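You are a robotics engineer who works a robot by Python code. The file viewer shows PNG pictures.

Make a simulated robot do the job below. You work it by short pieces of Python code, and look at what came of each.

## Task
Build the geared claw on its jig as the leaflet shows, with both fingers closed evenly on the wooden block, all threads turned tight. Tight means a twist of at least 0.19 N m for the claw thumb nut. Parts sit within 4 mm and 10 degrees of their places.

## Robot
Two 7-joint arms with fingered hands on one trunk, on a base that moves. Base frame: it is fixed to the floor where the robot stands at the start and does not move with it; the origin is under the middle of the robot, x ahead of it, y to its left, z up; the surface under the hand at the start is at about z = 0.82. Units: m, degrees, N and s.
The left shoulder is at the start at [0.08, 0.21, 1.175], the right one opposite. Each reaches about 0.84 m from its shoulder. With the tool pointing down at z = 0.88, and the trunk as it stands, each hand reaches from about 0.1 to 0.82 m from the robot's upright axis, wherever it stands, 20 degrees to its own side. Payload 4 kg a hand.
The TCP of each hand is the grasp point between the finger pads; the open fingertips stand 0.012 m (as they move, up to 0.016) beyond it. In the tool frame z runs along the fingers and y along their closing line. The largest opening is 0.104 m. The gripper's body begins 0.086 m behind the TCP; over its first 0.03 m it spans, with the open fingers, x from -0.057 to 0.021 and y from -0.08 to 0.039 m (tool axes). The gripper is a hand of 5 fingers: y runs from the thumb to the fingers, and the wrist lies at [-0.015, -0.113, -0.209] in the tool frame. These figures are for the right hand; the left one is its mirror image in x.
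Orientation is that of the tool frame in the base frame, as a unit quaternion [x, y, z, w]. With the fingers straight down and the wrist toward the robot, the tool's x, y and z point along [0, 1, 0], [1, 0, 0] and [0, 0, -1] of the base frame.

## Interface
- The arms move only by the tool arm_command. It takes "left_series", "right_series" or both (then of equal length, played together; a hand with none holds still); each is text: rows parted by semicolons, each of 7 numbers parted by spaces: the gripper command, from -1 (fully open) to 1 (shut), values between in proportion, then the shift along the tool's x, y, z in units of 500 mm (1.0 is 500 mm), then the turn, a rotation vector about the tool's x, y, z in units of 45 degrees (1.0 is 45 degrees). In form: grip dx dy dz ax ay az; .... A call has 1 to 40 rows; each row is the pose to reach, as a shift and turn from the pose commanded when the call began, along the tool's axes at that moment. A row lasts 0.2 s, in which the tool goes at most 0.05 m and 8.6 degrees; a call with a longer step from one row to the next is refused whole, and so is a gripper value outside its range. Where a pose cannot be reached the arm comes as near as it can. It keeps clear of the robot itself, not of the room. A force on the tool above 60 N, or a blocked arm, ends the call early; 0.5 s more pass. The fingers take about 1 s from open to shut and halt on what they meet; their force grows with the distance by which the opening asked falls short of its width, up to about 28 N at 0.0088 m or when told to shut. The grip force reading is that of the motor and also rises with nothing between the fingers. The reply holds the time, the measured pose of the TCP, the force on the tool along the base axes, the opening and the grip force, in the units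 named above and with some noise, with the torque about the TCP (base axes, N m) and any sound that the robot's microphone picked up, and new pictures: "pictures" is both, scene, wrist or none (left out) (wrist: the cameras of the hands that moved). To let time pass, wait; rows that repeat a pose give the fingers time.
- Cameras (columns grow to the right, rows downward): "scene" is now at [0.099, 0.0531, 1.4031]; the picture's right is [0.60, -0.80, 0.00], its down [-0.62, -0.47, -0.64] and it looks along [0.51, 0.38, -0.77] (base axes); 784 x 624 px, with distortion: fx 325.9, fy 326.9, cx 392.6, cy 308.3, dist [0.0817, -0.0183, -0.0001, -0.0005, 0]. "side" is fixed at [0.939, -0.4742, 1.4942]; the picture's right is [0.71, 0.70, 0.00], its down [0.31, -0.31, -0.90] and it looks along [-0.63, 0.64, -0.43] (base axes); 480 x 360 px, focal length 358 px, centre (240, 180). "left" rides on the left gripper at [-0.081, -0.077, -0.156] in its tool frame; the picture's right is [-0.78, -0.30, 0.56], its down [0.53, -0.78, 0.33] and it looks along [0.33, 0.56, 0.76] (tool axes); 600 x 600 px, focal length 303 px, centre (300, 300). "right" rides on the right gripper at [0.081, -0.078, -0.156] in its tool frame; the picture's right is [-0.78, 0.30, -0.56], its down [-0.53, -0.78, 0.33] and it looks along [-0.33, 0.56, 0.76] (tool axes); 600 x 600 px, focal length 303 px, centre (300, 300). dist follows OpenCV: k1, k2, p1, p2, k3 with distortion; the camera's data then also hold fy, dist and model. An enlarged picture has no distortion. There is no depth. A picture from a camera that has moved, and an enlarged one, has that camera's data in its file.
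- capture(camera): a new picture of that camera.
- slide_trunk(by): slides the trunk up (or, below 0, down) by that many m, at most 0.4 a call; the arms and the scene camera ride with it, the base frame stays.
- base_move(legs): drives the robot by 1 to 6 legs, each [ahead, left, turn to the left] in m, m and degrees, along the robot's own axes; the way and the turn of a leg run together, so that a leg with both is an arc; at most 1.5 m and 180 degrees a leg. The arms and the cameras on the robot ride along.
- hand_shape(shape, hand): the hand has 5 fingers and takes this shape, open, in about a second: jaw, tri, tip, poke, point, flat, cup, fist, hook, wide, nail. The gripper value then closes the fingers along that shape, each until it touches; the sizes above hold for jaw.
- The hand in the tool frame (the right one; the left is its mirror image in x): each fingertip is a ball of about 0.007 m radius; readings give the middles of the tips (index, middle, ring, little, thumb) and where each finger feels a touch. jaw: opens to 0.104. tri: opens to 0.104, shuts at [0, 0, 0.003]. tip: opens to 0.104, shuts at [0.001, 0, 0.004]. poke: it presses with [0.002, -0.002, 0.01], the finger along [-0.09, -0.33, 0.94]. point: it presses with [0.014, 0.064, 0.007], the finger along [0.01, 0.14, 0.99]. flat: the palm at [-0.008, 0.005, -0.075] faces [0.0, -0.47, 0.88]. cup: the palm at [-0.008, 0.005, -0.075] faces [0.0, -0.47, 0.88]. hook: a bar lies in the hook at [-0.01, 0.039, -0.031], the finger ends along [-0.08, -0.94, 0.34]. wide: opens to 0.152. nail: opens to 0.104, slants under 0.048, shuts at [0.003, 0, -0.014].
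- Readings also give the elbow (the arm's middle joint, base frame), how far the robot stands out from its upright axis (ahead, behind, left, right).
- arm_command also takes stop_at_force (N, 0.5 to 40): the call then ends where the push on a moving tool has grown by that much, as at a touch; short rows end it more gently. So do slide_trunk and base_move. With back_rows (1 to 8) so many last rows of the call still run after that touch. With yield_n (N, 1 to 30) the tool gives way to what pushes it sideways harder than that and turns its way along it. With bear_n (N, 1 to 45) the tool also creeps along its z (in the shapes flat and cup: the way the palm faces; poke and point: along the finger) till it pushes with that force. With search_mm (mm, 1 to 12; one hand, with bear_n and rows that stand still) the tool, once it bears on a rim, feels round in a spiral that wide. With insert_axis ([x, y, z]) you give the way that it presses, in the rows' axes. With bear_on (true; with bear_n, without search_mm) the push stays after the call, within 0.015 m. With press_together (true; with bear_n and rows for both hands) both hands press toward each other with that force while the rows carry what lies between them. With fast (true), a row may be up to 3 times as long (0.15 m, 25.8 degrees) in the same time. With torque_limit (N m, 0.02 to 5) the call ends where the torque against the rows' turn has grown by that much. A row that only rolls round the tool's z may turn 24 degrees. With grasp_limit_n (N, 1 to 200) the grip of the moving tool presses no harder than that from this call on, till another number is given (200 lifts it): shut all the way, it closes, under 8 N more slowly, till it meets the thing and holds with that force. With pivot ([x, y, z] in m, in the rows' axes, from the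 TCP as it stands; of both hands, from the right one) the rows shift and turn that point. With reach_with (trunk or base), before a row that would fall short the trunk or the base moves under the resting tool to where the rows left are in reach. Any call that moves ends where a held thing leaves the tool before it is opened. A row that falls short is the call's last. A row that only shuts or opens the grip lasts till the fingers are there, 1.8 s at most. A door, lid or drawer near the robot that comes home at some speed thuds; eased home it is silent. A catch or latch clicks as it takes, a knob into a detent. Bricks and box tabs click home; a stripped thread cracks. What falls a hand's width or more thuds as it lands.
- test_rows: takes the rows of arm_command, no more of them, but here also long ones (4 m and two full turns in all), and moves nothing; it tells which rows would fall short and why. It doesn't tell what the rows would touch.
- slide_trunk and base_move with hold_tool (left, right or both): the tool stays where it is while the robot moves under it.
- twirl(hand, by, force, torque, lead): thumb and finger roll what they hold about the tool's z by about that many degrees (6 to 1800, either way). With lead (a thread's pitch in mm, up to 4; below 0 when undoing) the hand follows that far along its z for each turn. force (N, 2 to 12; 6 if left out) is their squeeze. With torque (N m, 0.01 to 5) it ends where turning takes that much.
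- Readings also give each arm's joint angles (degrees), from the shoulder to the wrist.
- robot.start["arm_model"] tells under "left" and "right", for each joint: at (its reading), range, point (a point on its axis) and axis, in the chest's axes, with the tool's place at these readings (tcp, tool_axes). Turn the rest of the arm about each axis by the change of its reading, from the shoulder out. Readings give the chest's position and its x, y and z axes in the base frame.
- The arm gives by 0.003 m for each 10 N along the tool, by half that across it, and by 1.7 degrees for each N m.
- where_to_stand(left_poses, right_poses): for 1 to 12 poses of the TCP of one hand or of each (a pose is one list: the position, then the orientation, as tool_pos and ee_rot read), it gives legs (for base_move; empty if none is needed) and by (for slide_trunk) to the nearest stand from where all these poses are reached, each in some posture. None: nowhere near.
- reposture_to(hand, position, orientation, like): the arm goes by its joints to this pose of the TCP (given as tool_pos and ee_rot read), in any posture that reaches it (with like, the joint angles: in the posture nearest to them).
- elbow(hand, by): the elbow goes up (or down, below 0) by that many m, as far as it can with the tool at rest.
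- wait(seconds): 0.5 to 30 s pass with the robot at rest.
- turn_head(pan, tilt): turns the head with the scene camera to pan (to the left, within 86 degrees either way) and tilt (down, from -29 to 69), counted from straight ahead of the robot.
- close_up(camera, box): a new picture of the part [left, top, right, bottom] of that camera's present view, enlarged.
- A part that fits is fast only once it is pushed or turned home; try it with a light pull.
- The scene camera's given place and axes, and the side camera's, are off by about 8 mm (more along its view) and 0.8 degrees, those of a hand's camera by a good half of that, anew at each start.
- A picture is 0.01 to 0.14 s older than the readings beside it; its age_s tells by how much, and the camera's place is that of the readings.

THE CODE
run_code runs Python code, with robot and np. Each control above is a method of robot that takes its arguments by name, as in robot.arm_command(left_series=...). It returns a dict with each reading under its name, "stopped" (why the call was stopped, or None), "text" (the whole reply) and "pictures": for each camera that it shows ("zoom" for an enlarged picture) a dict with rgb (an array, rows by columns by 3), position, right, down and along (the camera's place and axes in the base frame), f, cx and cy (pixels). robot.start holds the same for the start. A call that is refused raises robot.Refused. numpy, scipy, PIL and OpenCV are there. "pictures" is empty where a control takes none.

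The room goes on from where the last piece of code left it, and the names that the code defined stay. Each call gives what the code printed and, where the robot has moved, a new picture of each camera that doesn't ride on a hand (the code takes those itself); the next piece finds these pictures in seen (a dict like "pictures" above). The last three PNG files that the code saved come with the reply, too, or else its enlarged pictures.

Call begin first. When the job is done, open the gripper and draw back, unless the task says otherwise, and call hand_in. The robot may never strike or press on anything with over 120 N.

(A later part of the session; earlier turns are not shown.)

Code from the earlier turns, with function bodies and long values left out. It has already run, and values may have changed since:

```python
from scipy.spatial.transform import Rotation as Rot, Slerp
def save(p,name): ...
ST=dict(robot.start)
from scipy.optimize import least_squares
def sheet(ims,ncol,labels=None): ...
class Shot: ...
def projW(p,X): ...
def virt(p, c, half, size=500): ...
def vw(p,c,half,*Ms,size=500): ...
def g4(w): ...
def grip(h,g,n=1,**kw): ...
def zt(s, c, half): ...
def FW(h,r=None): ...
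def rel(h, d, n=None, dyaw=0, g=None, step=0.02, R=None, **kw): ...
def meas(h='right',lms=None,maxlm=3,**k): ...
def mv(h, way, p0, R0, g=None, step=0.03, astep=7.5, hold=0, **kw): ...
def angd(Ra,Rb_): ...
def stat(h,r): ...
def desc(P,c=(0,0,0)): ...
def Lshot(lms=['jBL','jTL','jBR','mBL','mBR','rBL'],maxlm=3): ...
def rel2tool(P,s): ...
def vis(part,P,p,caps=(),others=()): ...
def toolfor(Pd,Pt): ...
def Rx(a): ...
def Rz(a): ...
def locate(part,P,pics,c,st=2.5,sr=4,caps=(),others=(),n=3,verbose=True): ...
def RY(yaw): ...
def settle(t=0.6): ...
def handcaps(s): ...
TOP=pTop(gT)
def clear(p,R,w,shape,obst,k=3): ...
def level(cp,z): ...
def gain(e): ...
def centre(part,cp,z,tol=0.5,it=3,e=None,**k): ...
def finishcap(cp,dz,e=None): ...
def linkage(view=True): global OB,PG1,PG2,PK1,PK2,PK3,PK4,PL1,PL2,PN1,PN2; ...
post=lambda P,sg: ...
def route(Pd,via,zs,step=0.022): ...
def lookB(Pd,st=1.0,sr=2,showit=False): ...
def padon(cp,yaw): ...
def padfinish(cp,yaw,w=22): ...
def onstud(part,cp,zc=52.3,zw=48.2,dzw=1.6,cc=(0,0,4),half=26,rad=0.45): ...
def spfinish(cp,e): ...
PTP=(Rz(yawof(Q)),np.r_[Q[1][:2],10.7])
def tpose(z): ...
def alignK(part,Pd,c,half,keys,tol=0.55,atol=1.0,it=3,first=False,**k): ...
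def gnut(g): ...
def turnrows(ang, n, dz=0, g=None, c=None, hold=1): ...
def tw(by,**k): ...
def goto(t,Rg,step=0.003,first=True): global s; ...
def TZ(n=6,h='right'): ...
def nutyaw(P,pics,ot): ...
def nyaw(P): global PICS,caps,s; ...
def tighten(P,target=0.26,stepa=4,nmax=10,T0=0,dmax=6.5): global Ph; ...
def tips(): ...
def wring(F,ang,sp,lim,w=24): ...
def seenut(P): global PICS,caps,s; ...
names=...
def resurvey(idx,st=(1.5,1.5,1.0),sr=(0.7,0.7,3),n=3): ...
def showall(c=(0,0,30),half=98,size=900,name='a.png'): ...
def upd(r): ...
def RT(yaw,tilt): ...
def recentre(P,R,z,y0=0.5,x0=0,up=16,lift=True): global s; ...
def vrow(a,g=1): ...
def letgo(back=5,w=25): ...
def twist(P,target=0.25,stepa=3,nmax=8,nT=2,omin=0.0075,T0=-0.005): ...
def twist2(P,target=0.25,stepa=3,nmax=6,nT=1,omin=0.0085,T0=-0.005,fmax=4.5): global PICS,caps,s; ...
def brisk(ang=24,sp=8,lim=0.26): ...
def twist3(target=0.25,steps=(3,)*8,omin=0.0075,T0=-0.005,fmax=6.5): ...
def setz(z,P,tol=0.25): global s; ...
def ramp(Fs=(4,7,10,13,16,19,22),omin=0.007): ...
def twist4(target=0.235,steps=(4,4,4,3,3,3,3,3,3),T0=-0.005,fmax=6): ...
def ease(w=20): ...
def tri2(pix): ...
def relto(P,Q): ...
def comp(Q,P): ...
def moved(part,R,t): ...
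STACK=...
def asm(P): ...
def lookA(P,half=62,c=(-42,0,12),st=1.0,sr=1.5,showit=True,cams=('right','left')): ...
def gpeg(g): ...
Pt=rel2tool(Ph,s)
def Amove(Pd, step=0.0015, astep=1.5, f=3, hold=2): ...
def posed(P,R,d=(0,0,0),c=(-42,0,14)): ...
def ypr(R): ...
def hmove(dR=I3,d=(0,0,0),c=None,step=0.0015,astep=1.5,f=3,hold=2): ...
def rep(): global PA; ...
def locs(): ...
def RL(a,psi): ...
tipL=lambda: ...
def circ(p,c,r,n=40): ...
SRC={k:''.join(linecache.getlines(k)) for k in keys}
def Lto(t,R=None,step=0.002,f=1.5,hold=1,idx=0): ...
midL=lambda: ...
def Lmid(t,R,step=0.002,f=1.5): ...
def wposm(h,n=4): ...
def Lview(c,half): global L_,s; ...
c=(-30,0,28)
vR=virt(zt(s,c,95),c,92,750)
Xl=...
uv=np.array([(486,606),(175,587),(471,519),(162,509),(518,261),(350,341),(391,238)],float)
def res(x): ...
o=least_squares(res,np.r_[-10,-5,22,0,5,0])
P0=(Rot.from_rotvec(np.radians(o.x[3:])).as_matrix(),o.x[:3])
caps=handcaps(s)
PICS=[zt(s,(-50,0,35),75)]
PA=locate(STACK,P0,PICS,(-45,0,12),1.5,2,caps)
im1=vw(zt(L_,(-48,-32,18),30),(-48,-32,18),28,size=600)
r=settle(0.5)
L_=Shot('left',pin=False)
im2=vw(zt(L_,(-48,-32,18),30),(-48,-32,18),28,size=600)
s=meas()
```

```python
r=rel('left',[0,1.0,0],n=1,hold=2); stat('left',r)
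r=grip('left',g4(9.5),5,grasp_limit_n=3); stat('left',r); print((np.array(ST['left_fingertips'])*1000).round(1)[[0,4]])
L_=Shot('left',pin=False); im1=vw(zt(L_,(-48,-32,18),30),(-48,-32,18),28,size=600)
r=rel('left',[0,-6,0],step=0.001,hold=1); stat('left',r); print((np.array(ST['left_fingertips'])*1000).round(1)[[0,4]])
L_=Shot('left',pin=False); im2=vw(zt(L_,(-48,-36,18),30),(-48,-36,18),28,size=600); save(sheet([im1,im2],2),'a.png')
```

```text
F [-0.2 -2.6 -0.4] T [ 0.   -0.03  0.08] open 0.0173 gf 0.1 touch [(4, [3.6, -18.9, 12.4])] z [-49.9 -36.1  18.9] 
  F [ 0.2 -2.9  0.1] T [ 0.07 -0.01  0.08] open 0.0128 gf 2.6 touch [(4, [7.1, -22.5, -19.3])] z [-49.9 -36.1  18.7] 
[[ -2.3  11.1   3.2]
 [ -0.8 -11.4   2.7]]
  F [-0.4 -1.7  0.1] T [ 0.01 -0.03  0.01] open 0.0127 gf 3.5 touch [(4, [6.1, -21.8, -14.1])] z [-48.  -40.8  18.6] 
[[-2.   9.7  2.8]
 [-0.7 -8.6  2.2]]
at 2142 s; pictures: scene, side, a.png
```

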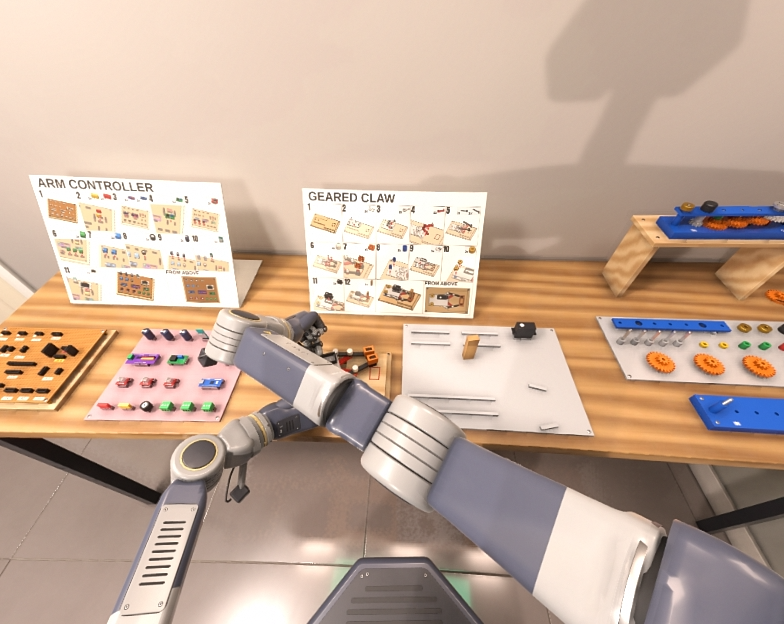

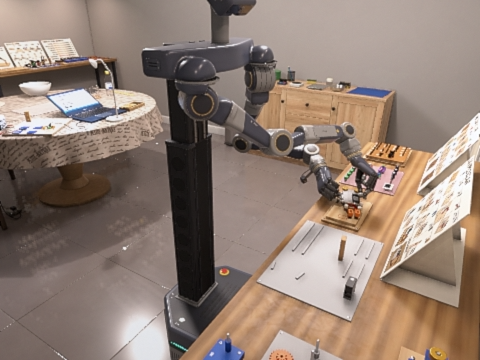

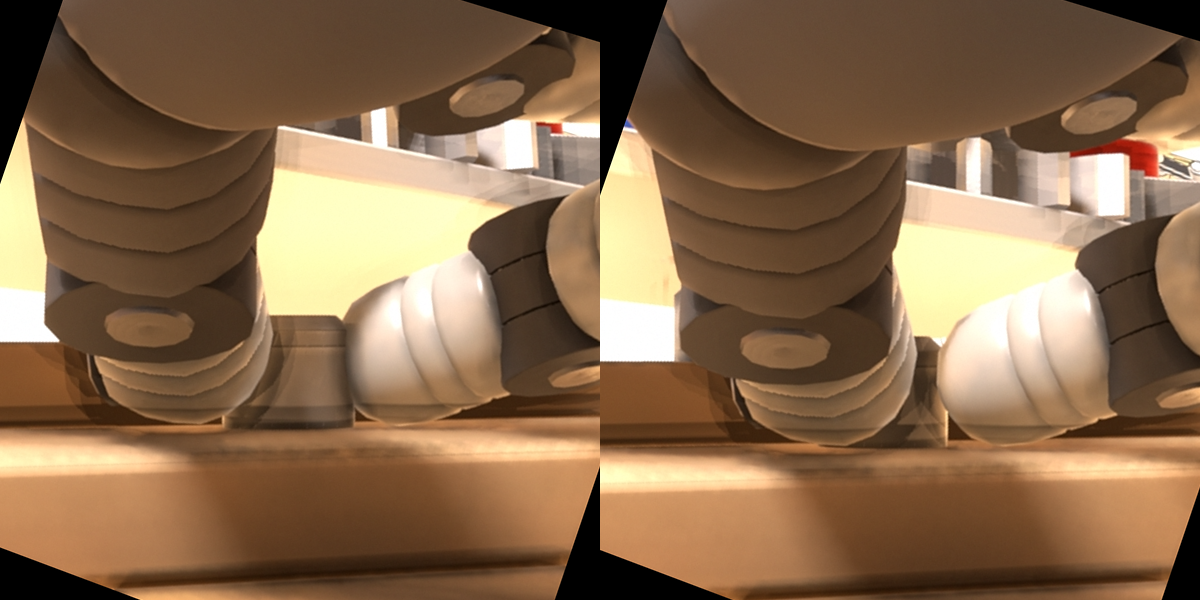

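```python
def state(P0=None,c=(-40,-5,30),half=85,st=2.5,sr=4,useL=False):
    global s,L_,PA,PICS,caps
    r=settle(0.6); stat('right',r); stat('left',r); s=meas(); caps=handcaps(s); L_=Shot('left',pin=False) if not useL else Lshot()
    PICS=[zt(s,c,half+3)]+([zt(L_,c,half+3)] if useL else [])
    PA=locate(STACK,PA if P0 is None else P0,PICS,(-45,0,12),st,sr,caps); print(desc(PA),ypr(PA[0]))
    print([(PA[0]@np.array(q)+PA[1]).round(1).tolist() for q in ((-90,-30,-3.5),(-90,30,-3.5),(8,30,-3.5),(8,-30,-3.5),(73,10,0),(73,-10,0))]); locs()
    print('   pegs local',[ (PA[0].T@(np.r_[q[:2],24]-PA[1])).round(1).tolist() for q in [(-79.76,0.27),(-55.79,0.04)]])
    save(sheet([vw(p_,c,half,vis(STACK,PA,p_,caps),size=750) for p_ in (PICS[0],zt(L_,c,half+3))],2),'a.png')
    z=robot.close_up(camera='side',box=[315,175,385,230])['pictures']['zoom']; save(z,'b.png')
Pg=posed(PA,Rz(8)@Rx(5)@PA[0],c=(-47,11,-3.5)); state(Pg,st=3,sr=6)
```

```text
F [0.2 3.7 4.2] T [-0.05 -0.02  0.01] open 0.0 gf 10.2 touch [] z [-54.6  29.   55.4] 
  F [ 0.2 -1.8 -0.6] T [ 0.05 -0.05  0.05] open 0.0121 gf 0.0 touch [(0, [-6.5, 13.1, 10.6]), (4, [7.2, -24.6, -13.9])] z [-48.1 -40.8  18.3] 
  locate [0.38 0.38 0.25] moved [-1.91 -3.79  0.92] [ 0.72  2.06 -1.61]
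at [-9.38  0.11 26.08] yaw 16.95 up [0.049 0.108 0.993] [16.9  4.5 -5.1]
[[-86.5, -54.9, 32.4], [-104.3, 2.1, 27.0], [-10.8, 30.6, 19.3], [7.0, -26.5, 24.7], [57.3, 30.8, 19.4], [63.2, 11.8, 21.2]]
   tips local [[-41.7, 49.4, 21.0], [-30.3, 29.2, 35.9], [-41.6, 36.4, 27.5]] gf 10.2 open 0.0
   pegs local [[-66.9, 21.2, -5.5], [-44.1, 13.9, -4.4]]
at 2145 s; pictures: scene, side, a.png, b.png
```

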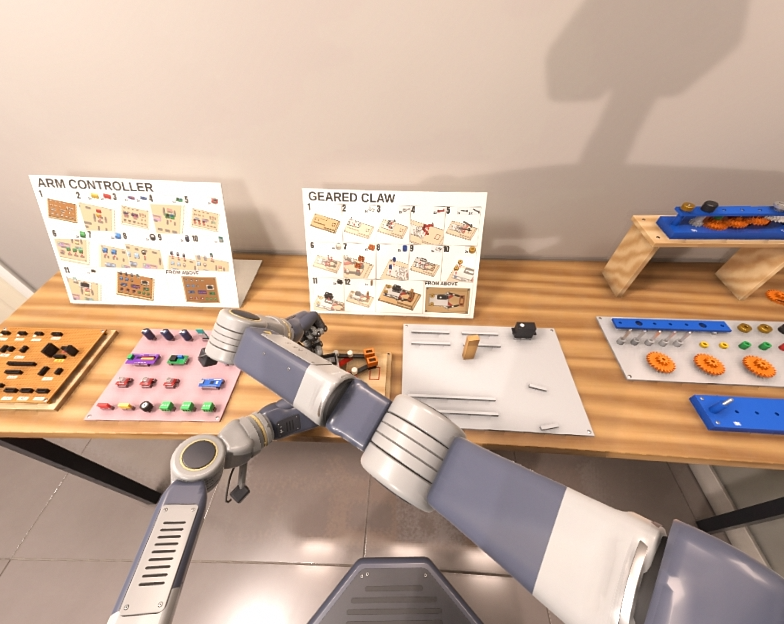

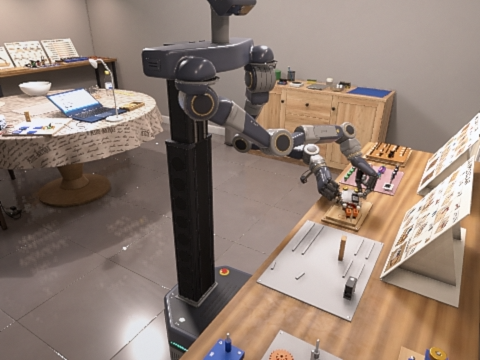

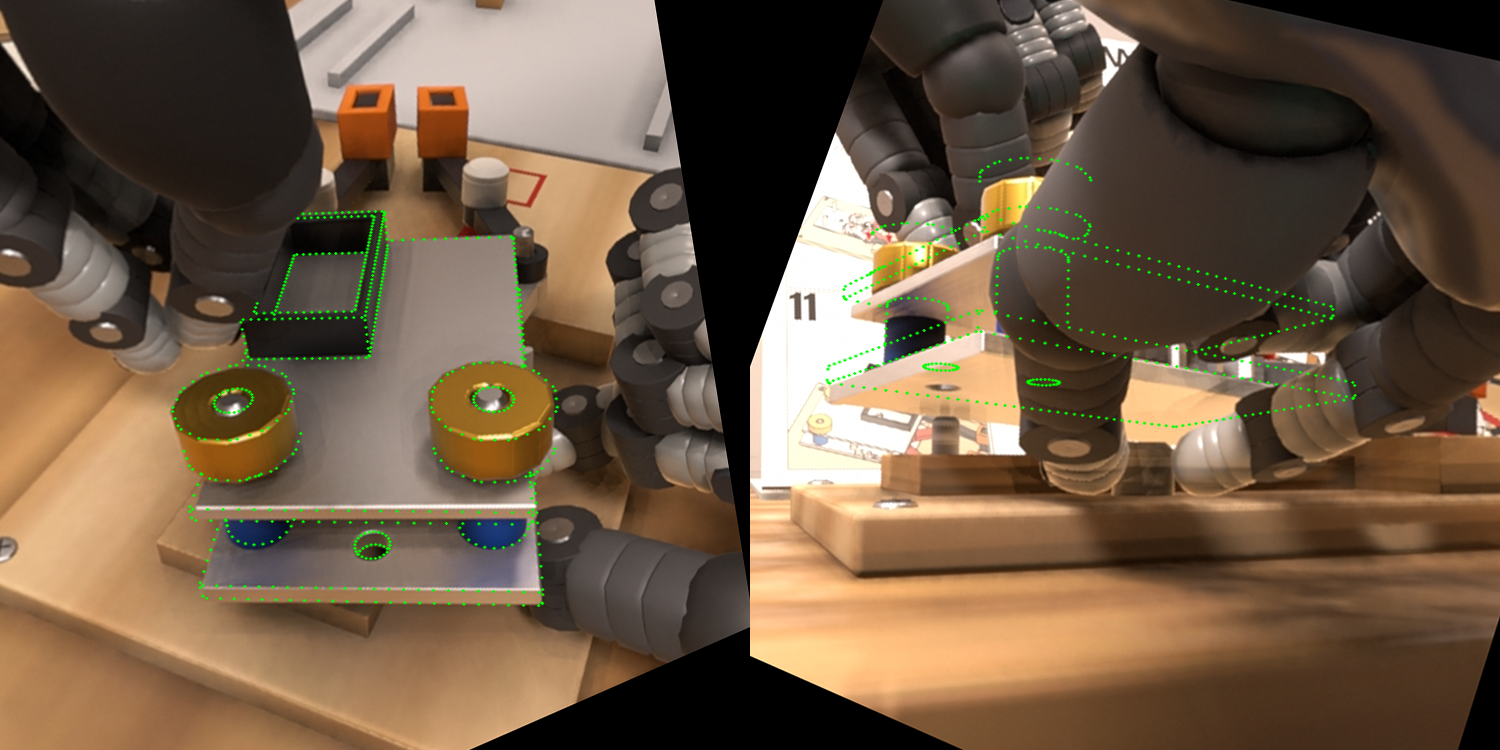

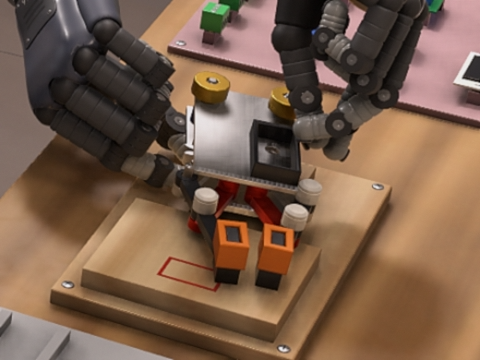

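```python
r=rel('right',[0,6,6],step=0.001,hold=1); stat('right',r)
r=rel('right',[0,4,26],step=0.004,hold=1); stat('right',r)
r=grip('right',g4(40),5); stat('right',r)
state(st=2.5,sr=4)
```

```text
F [0.5 3.  1.1] T [-0.03  0.02 -0.01] open 0.0 gf 9.7 touch [] z [-54.8  29.6  55.7] stopped in row 1 (left hand): the held thing left the tool; the commanded pose is now the measured one
  F [ 0.1 -0.9  0.3] T [ 0.01 -0.02  0.  ] open 0.0 gf 10.1 touch [] z [-54.6  33.3  81.9] 
  F [ 0.1  0.  -0. ] T [-0.01  0.   -0.01] open 0.0368 gf 0.0 touch [] z [-54.6  33.3  81.7] 
  F [ 0.5 -0.   0.1] T [0.   0.01 0.  ] open 0.0368 gf 0.0 touch [] z [-54.6  33.2  81.7] 
  F [ 0.  -0.1 -0.9] T [ 0.01 -0.02 -0.01] open 0.0083 gf 0.2 touch [(4, [7.4, -16.8, -6.5])] z [-48.1 -40.9  18.4] 
  locate [0.43 0.42 0.39] moved [-0.15  2.51 -0.82] [ 3.94  1.01 -1.71]
at [-9.45  2.42 25.32] yaw 15.55 up [0.069 0.038 0.997] [15.6  4.4 -1.1]
[[-88.1, -50.7, 29.3], [-104.2, 7.1, 28.2], [-10.1, 33.3, 20.7], [6.1, -24.5, 21.8], [58.0, 31.6, 19.6], [63.4, 12.3, 19.9]]
   tips local [[-41.7, 67.9, 44.4], [-26.0, 66.0, 54.0], [-41.8, 11.8, 51.6]] gf 0.0 open 0.0368
   pegs local [[-68.0, 16.9, -6.2], [-45.0, 10.2, -4.6]]
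at 2152 s; pictures: scene, side, a.png, b.png
```

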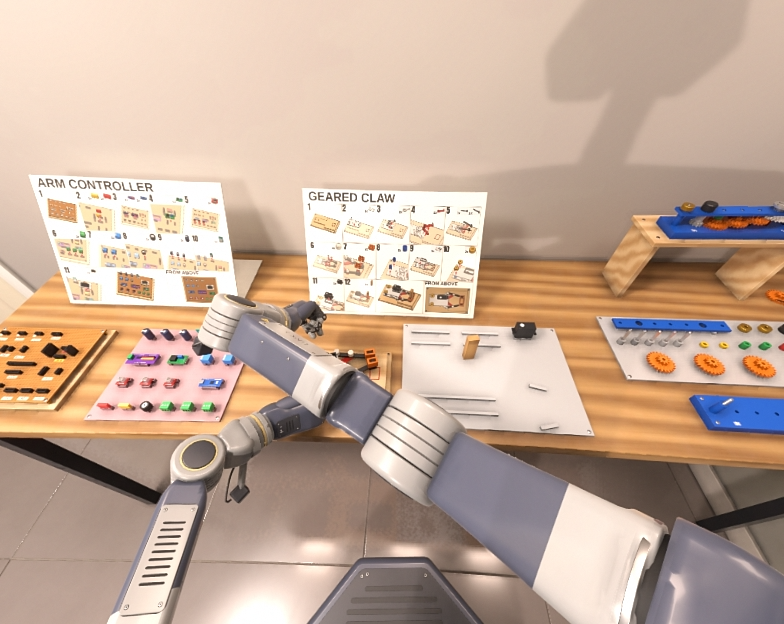

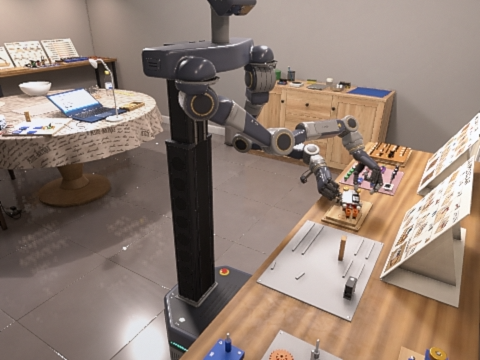

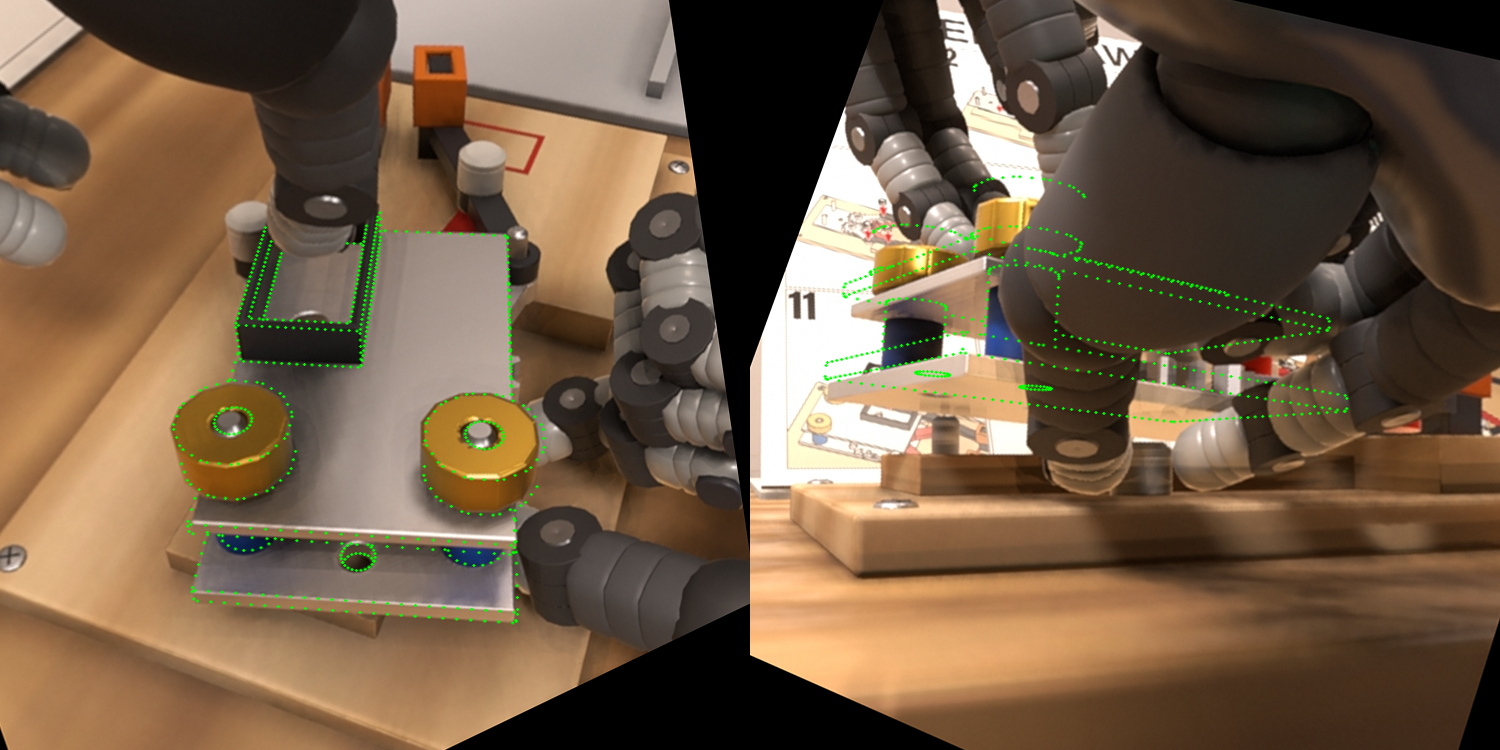

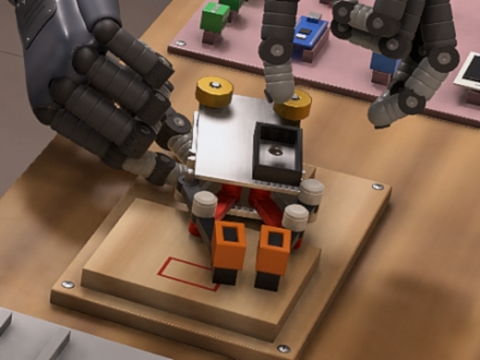

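```python
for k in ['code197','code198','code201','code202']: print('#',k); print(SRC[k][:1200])
print(desc(PTP)); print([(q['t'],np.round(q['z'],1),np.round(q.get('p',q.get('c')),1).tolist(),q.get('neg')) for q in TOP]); print(RY(0))
```

```text
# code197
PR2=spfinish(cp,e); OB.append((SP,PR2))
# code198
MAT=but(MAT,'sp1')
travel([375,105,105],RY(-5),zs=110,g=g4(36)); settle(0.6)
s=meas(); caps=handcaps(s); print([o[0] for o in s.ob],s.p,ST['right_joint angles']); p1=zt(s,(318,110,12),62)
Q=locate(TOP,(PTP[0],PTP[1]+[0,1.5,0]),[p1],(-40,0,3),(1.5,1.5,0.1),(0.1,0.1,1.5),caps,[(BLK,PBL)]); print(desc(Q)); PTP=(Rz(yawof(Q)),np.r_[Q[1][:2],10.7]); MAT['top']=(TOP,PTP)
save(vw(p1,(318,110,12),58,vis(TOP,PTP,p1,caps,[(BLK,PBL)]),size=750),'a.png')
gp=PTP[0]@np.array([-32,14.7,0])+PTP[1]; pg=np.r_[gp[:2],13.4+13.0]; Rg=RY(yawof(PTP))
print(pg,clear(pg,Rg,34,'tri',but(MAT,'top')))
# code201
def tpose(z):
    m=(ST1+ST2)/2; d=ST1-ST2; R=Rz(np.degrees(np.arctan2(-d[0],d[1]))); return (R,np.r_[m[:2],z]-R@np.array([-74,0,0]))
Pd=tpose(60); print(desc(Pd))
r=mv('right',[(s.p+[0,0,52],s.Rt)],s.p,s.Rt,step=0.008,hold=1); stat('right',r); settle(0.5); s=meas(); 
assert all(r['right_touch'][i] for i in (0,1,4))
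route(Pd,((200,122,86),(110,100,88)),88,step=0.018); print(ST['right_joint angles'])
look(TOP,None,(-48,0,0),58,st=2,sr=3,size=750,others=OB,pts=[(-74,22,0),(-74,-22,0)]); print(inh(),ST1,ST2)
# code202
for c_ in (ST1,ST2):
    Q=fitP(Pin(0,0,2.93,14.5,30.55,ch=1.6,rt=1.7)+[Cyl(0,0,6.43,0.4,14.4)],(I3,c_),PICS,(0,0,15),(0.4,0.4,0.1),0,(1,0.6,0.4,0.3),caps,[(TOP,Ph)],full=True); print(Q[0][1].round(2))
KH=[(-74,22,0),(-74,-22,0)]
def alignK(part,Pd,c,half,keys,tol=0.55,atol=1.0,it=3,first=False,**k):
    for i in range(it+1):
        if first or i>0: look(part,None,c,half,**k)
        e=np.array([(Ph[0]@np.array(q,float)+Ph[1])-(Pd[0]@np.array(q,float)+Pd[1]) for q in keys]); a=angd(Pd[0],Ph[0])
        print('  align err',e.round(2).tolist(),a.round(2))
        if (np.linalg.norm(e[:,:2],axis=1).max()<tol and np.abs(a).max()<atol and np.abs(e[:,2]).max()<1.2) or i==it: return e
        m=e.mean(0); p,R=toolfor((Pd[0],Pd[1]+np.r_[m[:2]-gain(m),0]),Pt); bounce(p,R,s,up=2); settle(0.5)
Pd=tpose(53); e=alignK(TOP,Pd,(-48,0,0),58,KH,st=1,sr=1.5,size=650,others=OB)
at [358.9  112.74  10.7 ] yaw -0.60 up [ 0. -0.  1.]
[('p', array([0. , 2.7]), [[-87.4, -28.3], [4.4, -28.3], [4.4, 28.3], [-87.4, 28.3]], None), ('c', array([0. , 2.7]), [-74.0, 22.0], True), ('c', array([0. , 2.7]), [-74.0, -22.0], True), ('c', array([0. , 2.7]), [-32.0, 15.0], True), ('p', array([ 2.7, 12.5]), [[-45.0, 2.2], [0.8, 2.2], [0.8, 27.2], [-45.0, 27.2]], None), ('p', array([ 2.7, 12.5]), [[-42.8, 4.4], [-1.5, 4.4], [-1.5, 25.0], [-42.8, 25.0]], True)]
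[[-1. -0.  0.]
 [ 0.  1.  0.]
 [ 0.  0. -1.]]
at 2152 s; pictures: none, as the robot has not moved
```

```python
def cradlepose(P,phi=3,zl=29.2,x=-32.5):
    return P[0]@np.array([x,14.7,zl])+P[1], P[0]@RY(0)@Rx(phi)
pg,Rg=cradlepose(PA); print(pg.round(1),ypr(Rg)); print(clear(pg,Rg,34,'tri',{n:o for n,o in zip(names,asm(PA))},5))
r=mv('right',[(pg+[0,0,26],Rg)],s.p,s.Rt,g=g4(35),step=0.006,astep=4,hold=1,stop_at_force=3); stat('right',r); settle(0.5)
def lookR(P0=None,st=1.2,sr=2,c=(-45,0,12),half=70,size=800,useL=False):
    global s,PA,PICS,caps,L_
    s=meas(); caps=handcaps(s); P0=PA if P0 is None else P0; cw=P0[0]@np.array(c,float)+P0[1]; PICS=[zt(s,cw,half+3)]
    if useL: L_=Lshot(); PICS.append(zt(L_,cw,half+3))
    PA=locate(STACK,P0,PICS,c,st,sr,caps); print('  ',[o[0] for o in s.ob],'A',PA[1].round(1),ypr(PA[0]),'holes',[(PA[0]@np.array(q)+PA[1]).round(2).tolist() for q in ((-80,0,-3.5),(-56,0,-3.5))])
    locs(); save(sheet([vw(p_,cw,half,vis(STACK,PA,p_,caps),size=size) for p_ in PICS],len(PICS)),'a.png')
lookR(); pg,Rg=cradlepose(PA); print((s.p-pg).round(1),angd(s.Rt,Rg).round(1))
```

```text
[-42.6   9.   56.6] [-164.4   -4.4 -175.9]
[('top', 0.9), ('gear2', 3.5), ('gear1', 5.9), ('base', 7.3), ('cap2', 8.6)]
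  F [-0.6  0.6  0.1] T [ 0.    0.01 -0.01] open 0.0342 gf 0.0 touch [] z [-41.3   9.3  83.2] 
  locate [0.43 0.42 0.42] moved [ 0.75  0.59 -0.13] [ 0.15  0.49 -0.16]
   ['jBL', 'jTL', 'rBL'] A [-8.8  2.9 24.9] [15.4  4.8 -0.8] holes [[-85.92, -18.38, 28.09], [-62.87, -12.03, 26.07]]
   tips local [[-43.7, 38.9, 49.2], [-26.4, 39.6, 50.5], [-35.1, -11.4, 53.4]] gf 0.1 open 0.0342
[-0.6  0.3 26. ] [-0.  -0.5  0.2]
at 2155 s; pictures: scene, side, a.png
```

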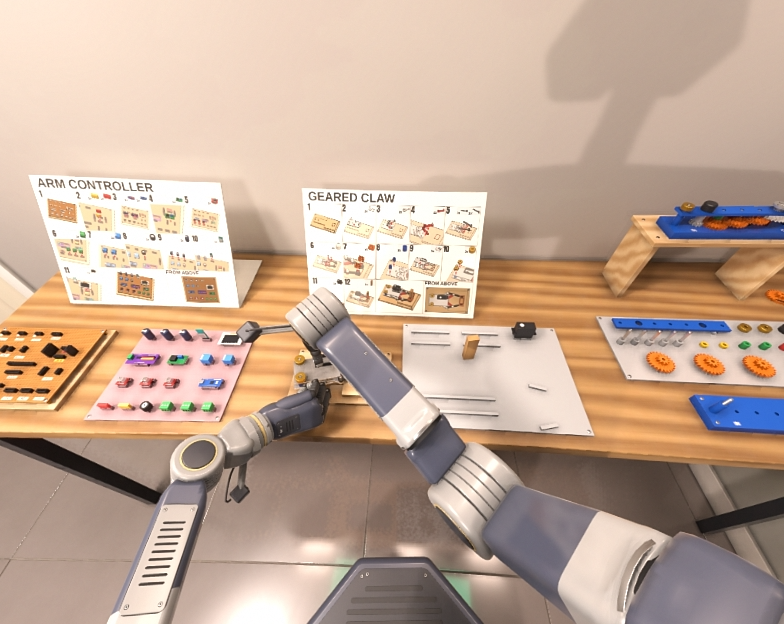

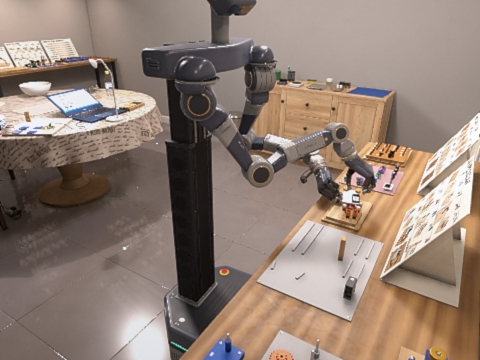

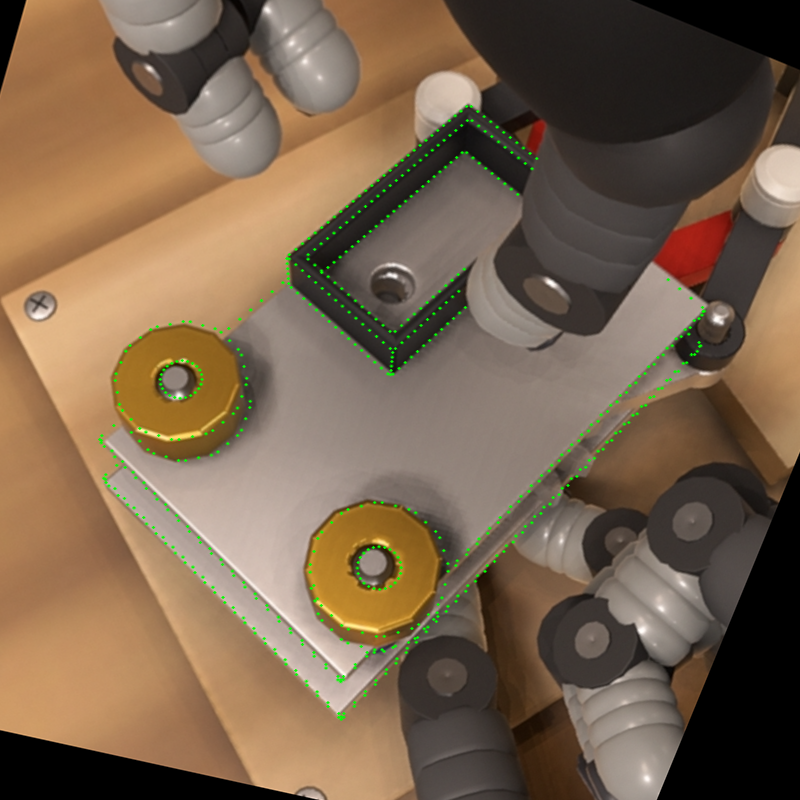

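```python
pg,Rg=cradlepose(PA,x=-32)
r=mv('right',[(pg+[0,0,22],Rg),(pg+[0,0,4],Rg)],s.p,s.Rt,step=0.003,hold=1,stop_at_force=1.5); stat('right',r); settle(0.5); lookR(); pg,Rg=cradlepose(PA,x=-32); print((s.p-pg).round(1))
r=mv('right',[(np.r_[s.p[:2]-0.6*gain(s.p-pg),pg[2]-2],Rg)],s.p,s.Rt,step=0.0005,hold=2,stop_at_force=1.2); stat('right',r); r=settle(0.5); stat('right',r); stat('left',r); lookR(); print((s.p-pg).round(1))
```

```text
F [0.4 0.  1.4] T [ 0.02 -0.05 -0.03] open 0.0342 gf 0.1 touch [] z [-41.1   9.9  60. ] 
  locate [0.44 0.44 0.43] moved [ 0.07  0.02 -0.49] [ 1.1   0.45 -0.12]
   ['jBL', 'jTL', 'rBL'] A [-8.8  3.2 24.3] [15.4  4.9  0.4] holes [[-85.97, -18.05, 27.68], [-62.91, -11.71, 25.61]]
   tips local [[-40.8, 38.6, 27.2], [-23.5, 39.3, 28.3], [-32.2, -11.6, 32.3]] gf 0.0 open 0.0342
[ 0.1 -0.1  4.2]
STOPPED: stopped in row 14 (right hand): the force on the tool changed by as much as was asked; the commanded pose now lies on the row's line, as far along as the tool got
  F [ 0.2 -0.7  0.1] T [ 0.01 -0.02 -0.01] open 0.0343 gf 0.1 touch [] z [-41.5   9.3  55.5] stopped in row 14 (right hand): the force on the tool changed by as much as was asked; the commanded pose now lies on the row's line, as far along as the tool got
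  F [-0.3 -0.1  0.3] T [ 0.01 -0.   -0.01] open 0.0343 gf 0.0 touch [] z [-41.5   9.3  55.5] 
  F [ 0.2 -0.7 -0.6] T [0.   0.   0.01] open 0.01 gf 0.1 touch [(4, [6.1, -17.3, -5.0])] z [-48.  -40.9  18.3] 
  locate [0.43 0.42 0.42] moved [ 0.07  0.06 -0.28] [ 1.72  0.55 -0.59]
   ['jBL', 'jTL', 'rBL'] A [-8.8  3.3 23.9] [15.   5.   2.2] holes [[-86.11, -17.26, 27.47], [-63.01, -11.09, 25.36]]
   tips local [[-41.5, 38.8, 21.8], [-24.2, 39.6, 23.0], [-32.8, -11.3, 27.3]] gf 0.0 open 0.0343
[-0.6 -0.5 -0.7]
at 2162 s; pictures: scene, side, a.png
```

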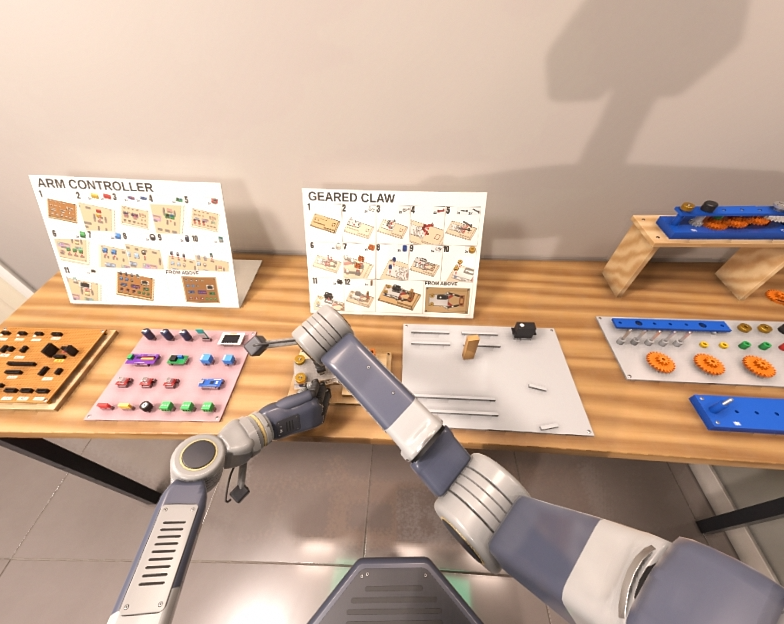

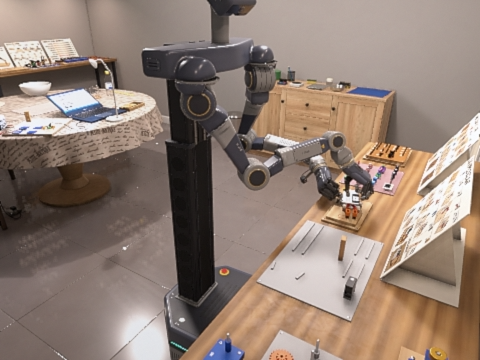

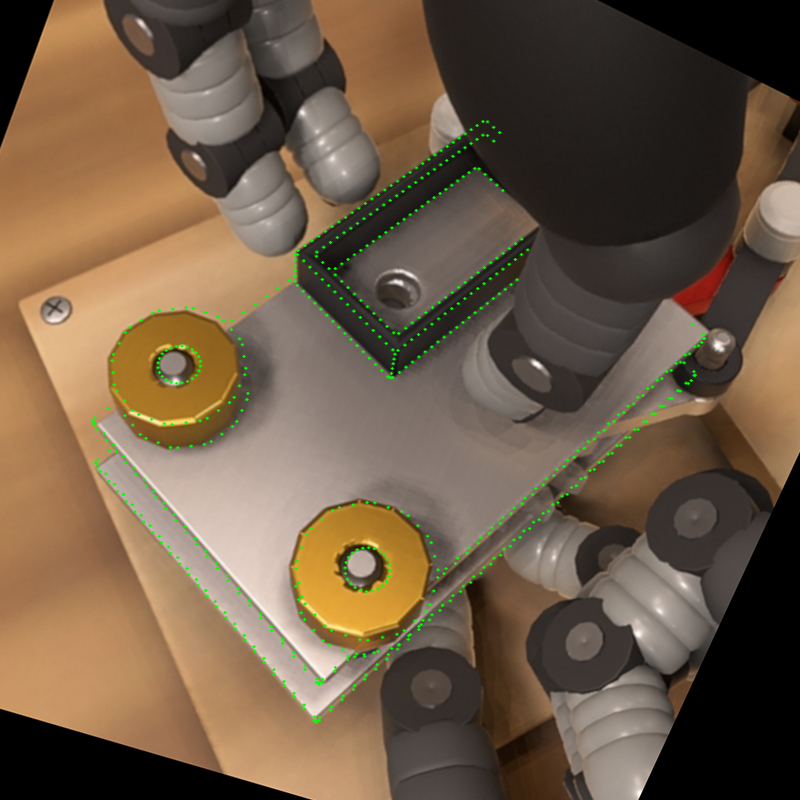

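```python
pg,Rg=cradlepose(PA,phi=3,x=-32,zl=28.6); print((pg-s.p).round(2))
r=mv('right',[(np.r_[s.p[:2]+0.6*gain(pg-s.p),pg[2]],Rg)],s.p,s.Rt,step=0.0005,astep=1,hold=2); r=settle(0.5); stat('right',r); lookR()
```

```text
[0.96 0.02 0.29]
  F [ 0. -0.  0.] T [-0.   -0.02  0.03] open 0.0343 gf 0.1 touch [] z [-41.    9.2  55.6] 
  locate [0.43 0.42 0.39] moved [ 0.05  0.15 -0.  ] [-0.03  0.23  0.01]
   ['jBL', 'jTL', 'rBL'] A [-8.8  3.4 23.8] [15.   5.3  2.3] holes [[-86.1, -17.12, 27.61], [-63.02, -10.94, 25.41]]
   tips local [[-41.4, 39.2, 23.2], [-24.1, 39.8, 24.5], [-33.0, -11.2, 27.3]] gf 0.1 open 0.0343
at 2163 s; pictures: scene, side, a.png
```

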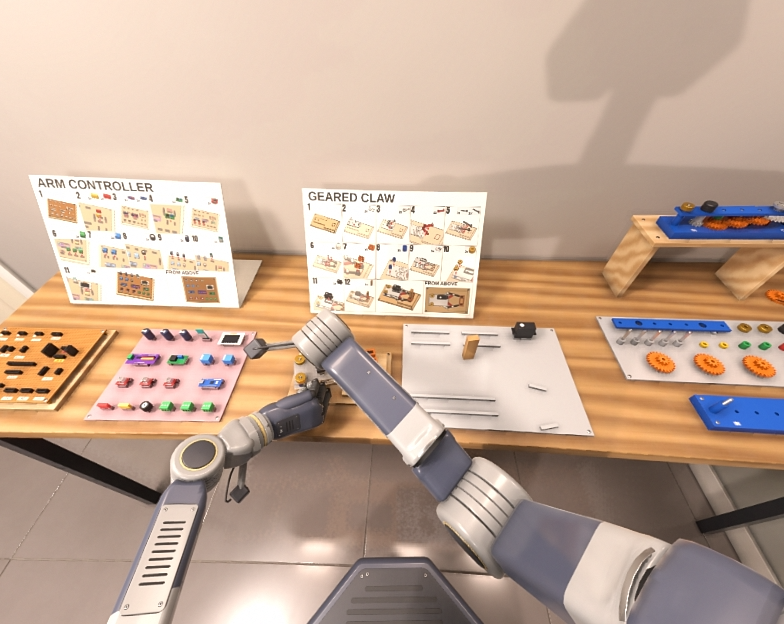

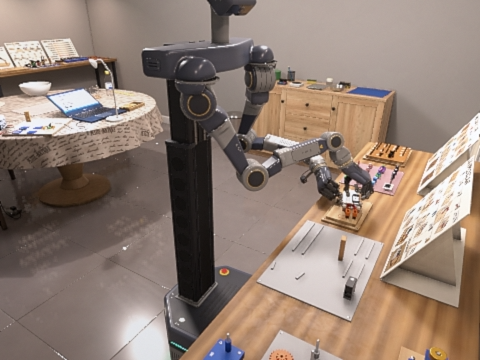

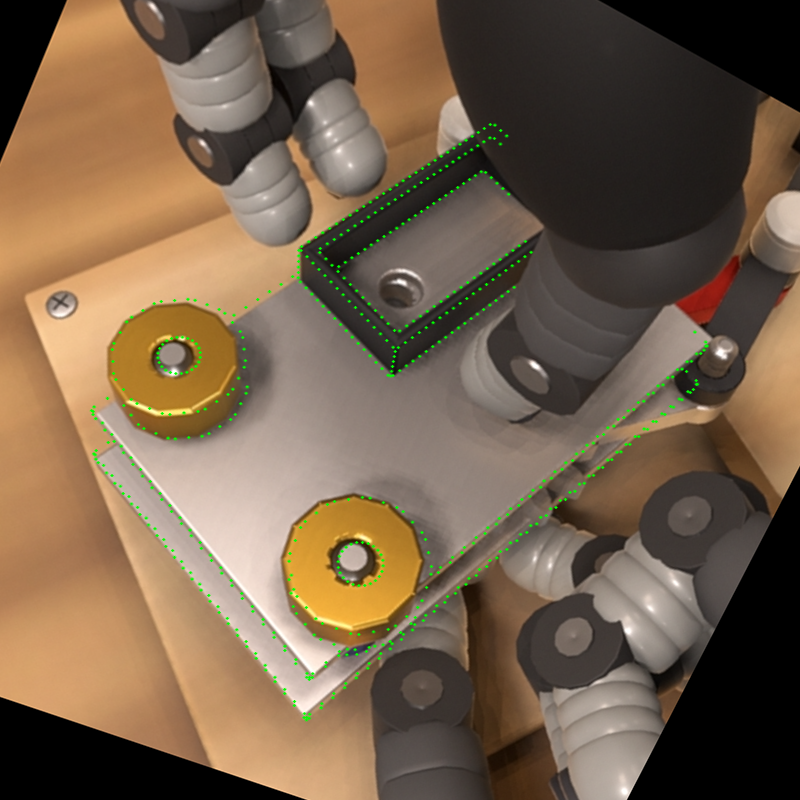

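```python
for i in range(4):
    r=rel('right',[0,0,-0.7],n=1,hold=2); r=settle(0.5); stat('right',r)
    if (r.get('right_touch') or [0]*5)[4] or FW('right',r)[2]>0.6: break
stat('left',r); lookR()
```

```text
F [ 0.1 -0.5  1.5] T [-0.02 -0.01  0.  ] open 0.0343 gf 0.1 touch [] z [-40.8   9.3  55.5] 
  F [ 0.4 -0.5 -1.2] T [ 0.    0.   -0.01] open 0.0093 gf 0.0 touch [(4, [6.6, -16.1, -4.4])] z [-47.9 -40.8  18.2] 
  locate [0.44 0.43 0.43] moved [ 0.19 -0.15 -0.16] [ 0.84  0.21 -0.11]
   ['jBL', 'jTL', 'rBL'] A [-8.7  3.4 23.6] [14.9  5.2  3.1] holes [[-85.98, -17.02, 27.45], [-62.89, -10.85, 25.26]]
   tips local [[-41.4, 39.0, 22.2], [-24.1, 39.6, 23.5], [-33.0, -11.3, 27.1]] gf 0.1 open 0.0343
at 2165 s; pictures: scene, side, a.png
```

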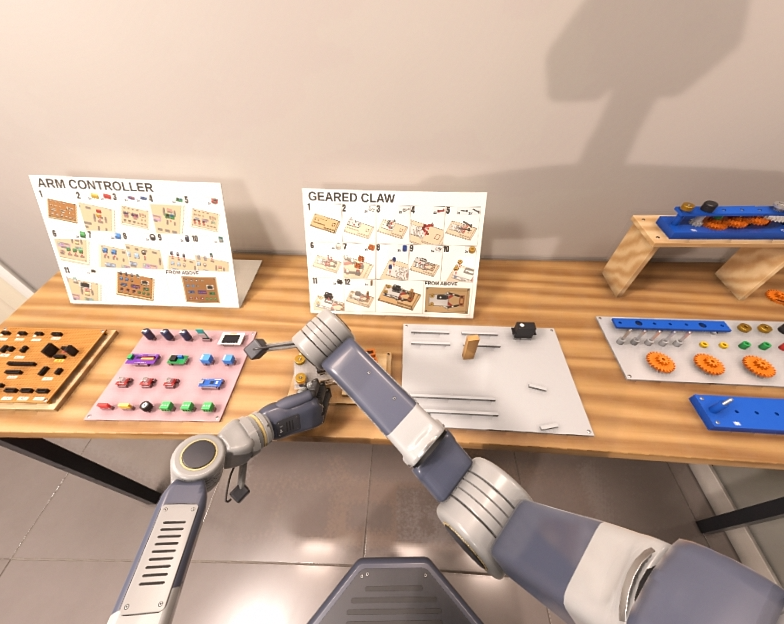

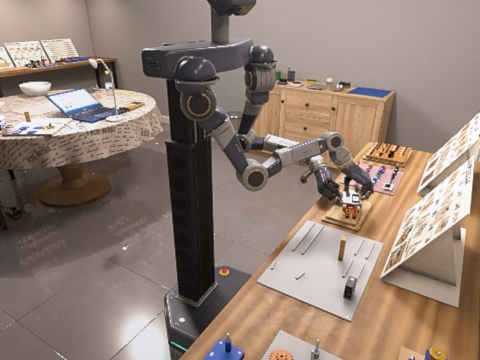

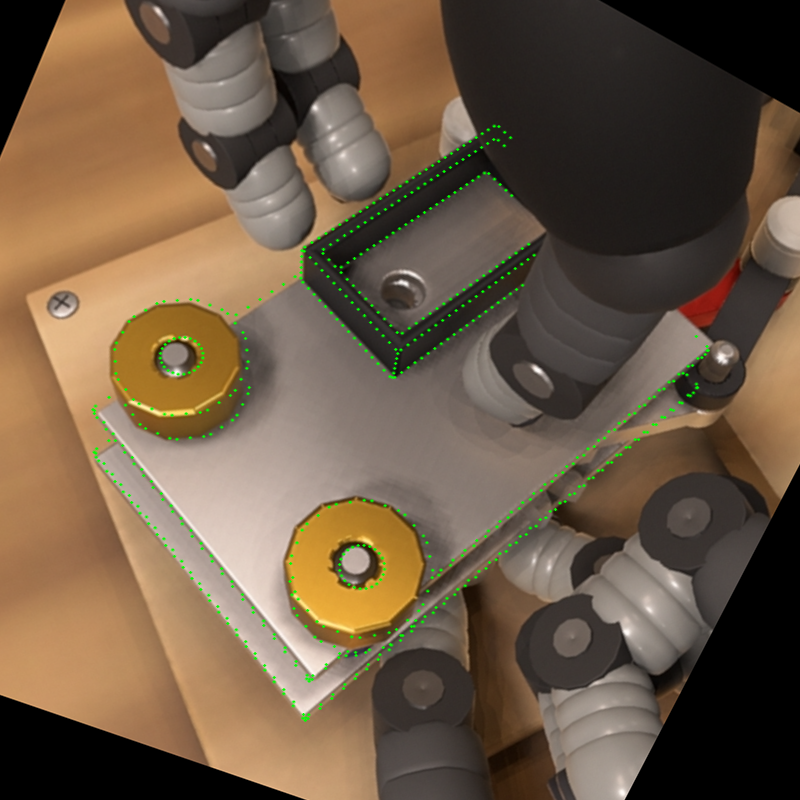

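```python
r=grip('right',g4(20),6,grasp_limit_n=6); stat('right',r); r=settle(0.6); stat('right',r); stat('left',r); lookR(sr=3)
```

```text
F [-0.1  1.   0.9] T [ 0.05  0.02 -0.05] open 0.0245 gf 5.8 touch [] z [-40.7   9.5  55.2] 
  F [0.1 0.6 0.4] T [0.   0.02 0.  ] open 0.0245 gf 5.7 touch [] z [-40.8   9.4  55.1] 
  F [ 0.2 -0.2 -0.5] T [-0.03 -0.04 -0.01] open 0.0097 gf 0.2 touch [(4, [4.3, -15.8, -3.3])] z [-47.9 -40.8  18.3] 
  locate [0.43 0.42 0.4 ] moved [ 0.23 -0.55 -0.24] [ 0.59 -0.01 -0.35]
   ['jBL', 'jTL', 'rBL'] A [-8.3  2.8 23.5] [14.7  5.1  3.7] holes [[-85.8, -17.23, 27.12], [-62.67, -11.18, 24.99]]
   tips local [[-42.0, 34.5, 22.7], [-23.6, 35.4, 23.0], [-33.6, -4.5, 27.0]] gf 5.7 open 0.0245
at 2167 s; pictures: scene, side, a.png
```

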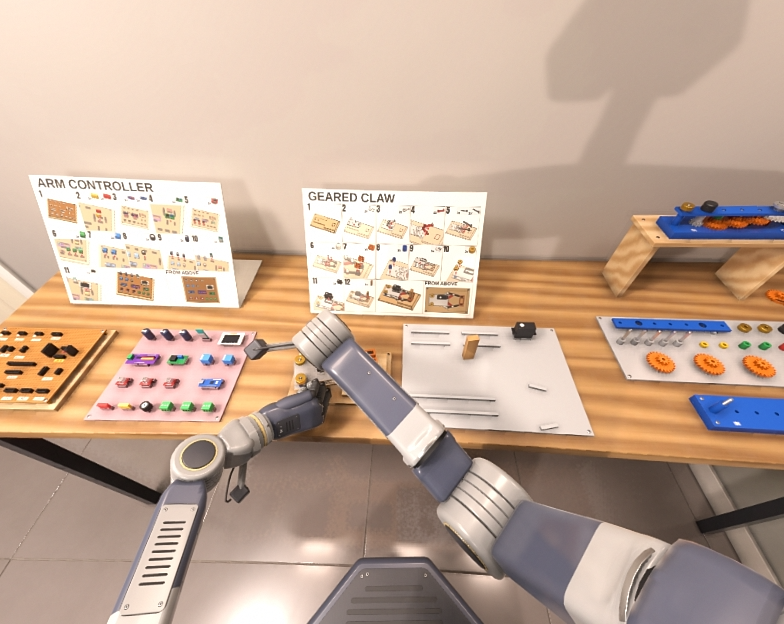

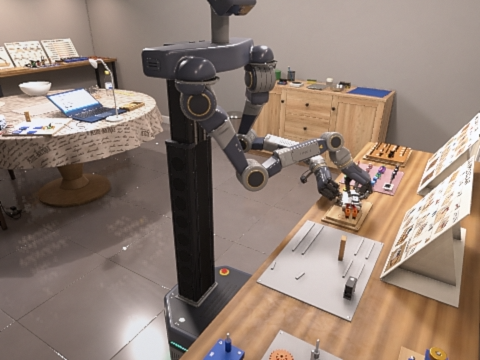

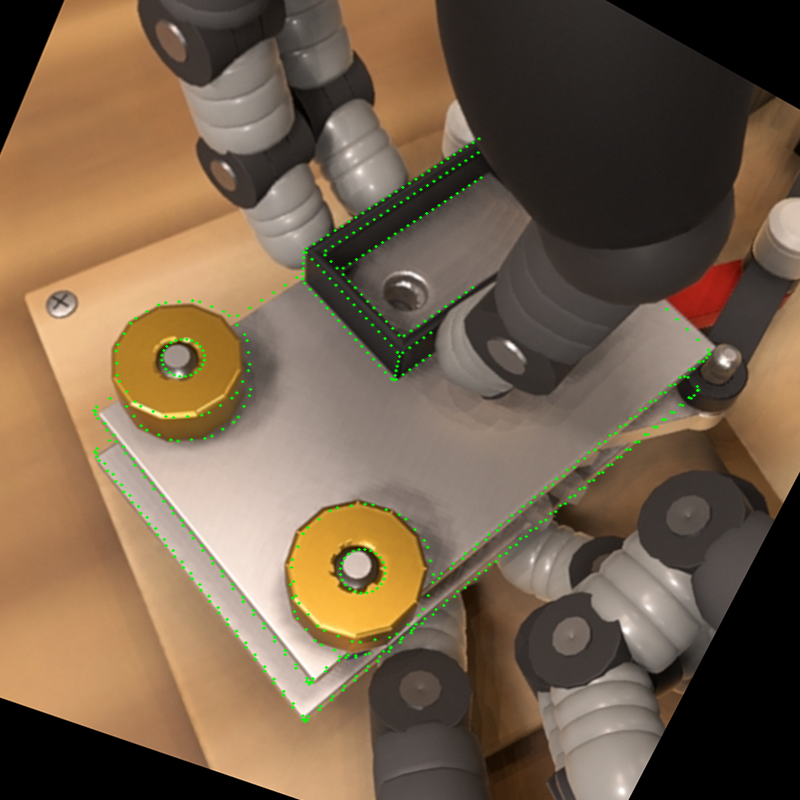

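```python
def YPR(y,p,r): return Rot.from_euler('ZYX',[y,p,r],degrees=True).as_matrix()
def onpeg(loc,R,dz=0,peg=(-55.79,0.04)):
    return (R,np.r_[peg,24+dz]-R@np.r_[loc,-3.5])
def pegloc(): return (PA[0].T@(np.r_[-55.79,0.04,24]-PA[1])).round(1)
def steer(Pd,step=0.001,astep=1.0,f=3):
    global Pt
    Pt=rel2tool(PA,s); p,R=toolfor(Pd,Pt); r=mv('right',[(p,R)],s.p,s.Rt,step=step,astep=astep,hold=2,stop_at_force=f); r=settle(0.6); stat('right',r); stat('left',r)
for F in (8,10): r=grip('right',g4(19),3,grasp_limit_n=F); stat('right',r)
settle(0.5); lookR(); pl=pegloc(); print(pl)
Pd=onpeg(pl[:2],YPR(14.7,4.0,-1.5),dz=-3.5-pl[2]+0.3); steer(Pd); lookR(Pd,sr=3); print(pegloc())
```

```text
F [0.3 0.7 1.4] T [-0.01  0.01  0.01] open 0.0225 gf 7.4 touch [] z [-40.7   9.7  55.5] 
  F [0.1 1.3 1.5] T [-0.04  0.01  0.01] open 0.0207 gf 4.6 touch [] z [-40.7   9.4  55.4] 
  locate [0.44 0.44 0.4 ] moved [ 0.24 -0.93 -0.14] [0.26 0.14 0.57]
   ['jBL', 'jTL', 'rBL'] A [-8.3  2.3 23.3] [15.3  5.2  4. ] holes [[-85.5, -18.47, 27.03], [-62.44, -12.18, 24.87]]
   tips local [[-41.5, 34.5, 24.4], [-23.1, 34.5, 24.4], [-33.3, -4.4, 27.9]] gf 7.9 open 0.0211
[-46.3  10.   -4.2]
STOPPED: stopped in row 3 (right hand): the force on the tool changed by as much as was asked; the commanded pose now lies on the row's line, as far along as the tool got
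  F [0.2 0.4 3.2] T [0.03 0.01 0.  ] open 0.0206 gf 8.0 touch [] z [-42.7  10.2  56.5] 
  F [-0.1 -0.2 -0.5] T [ 0.02 -0.   -0.02] open 0.0071 gf 0.0 touch [] z [-47.9 -40.9  18.5] 
  locate [0.43 0.43 0.4 ] moved [ 0.37 -0.7  -0.91] [2.36 1.92 0.68]
   ['jBL', 'jTL', 'rBL'] A [-8.6  2.7 23.7] [15.6  5.2  1.3] holes [[-85.69, -18.75, 27.48], [-62.67, -12.32, 25.29]]
   tips local [[-41.8, 34.4, 24.8], [-23.7, 34.0, 25.1], [-33.6, -3.4, 28.0]] gf 8.0 open 0.0206
[-46.   10.   -4.1]
at 2172 s; pictures: scene, side, a.png
```

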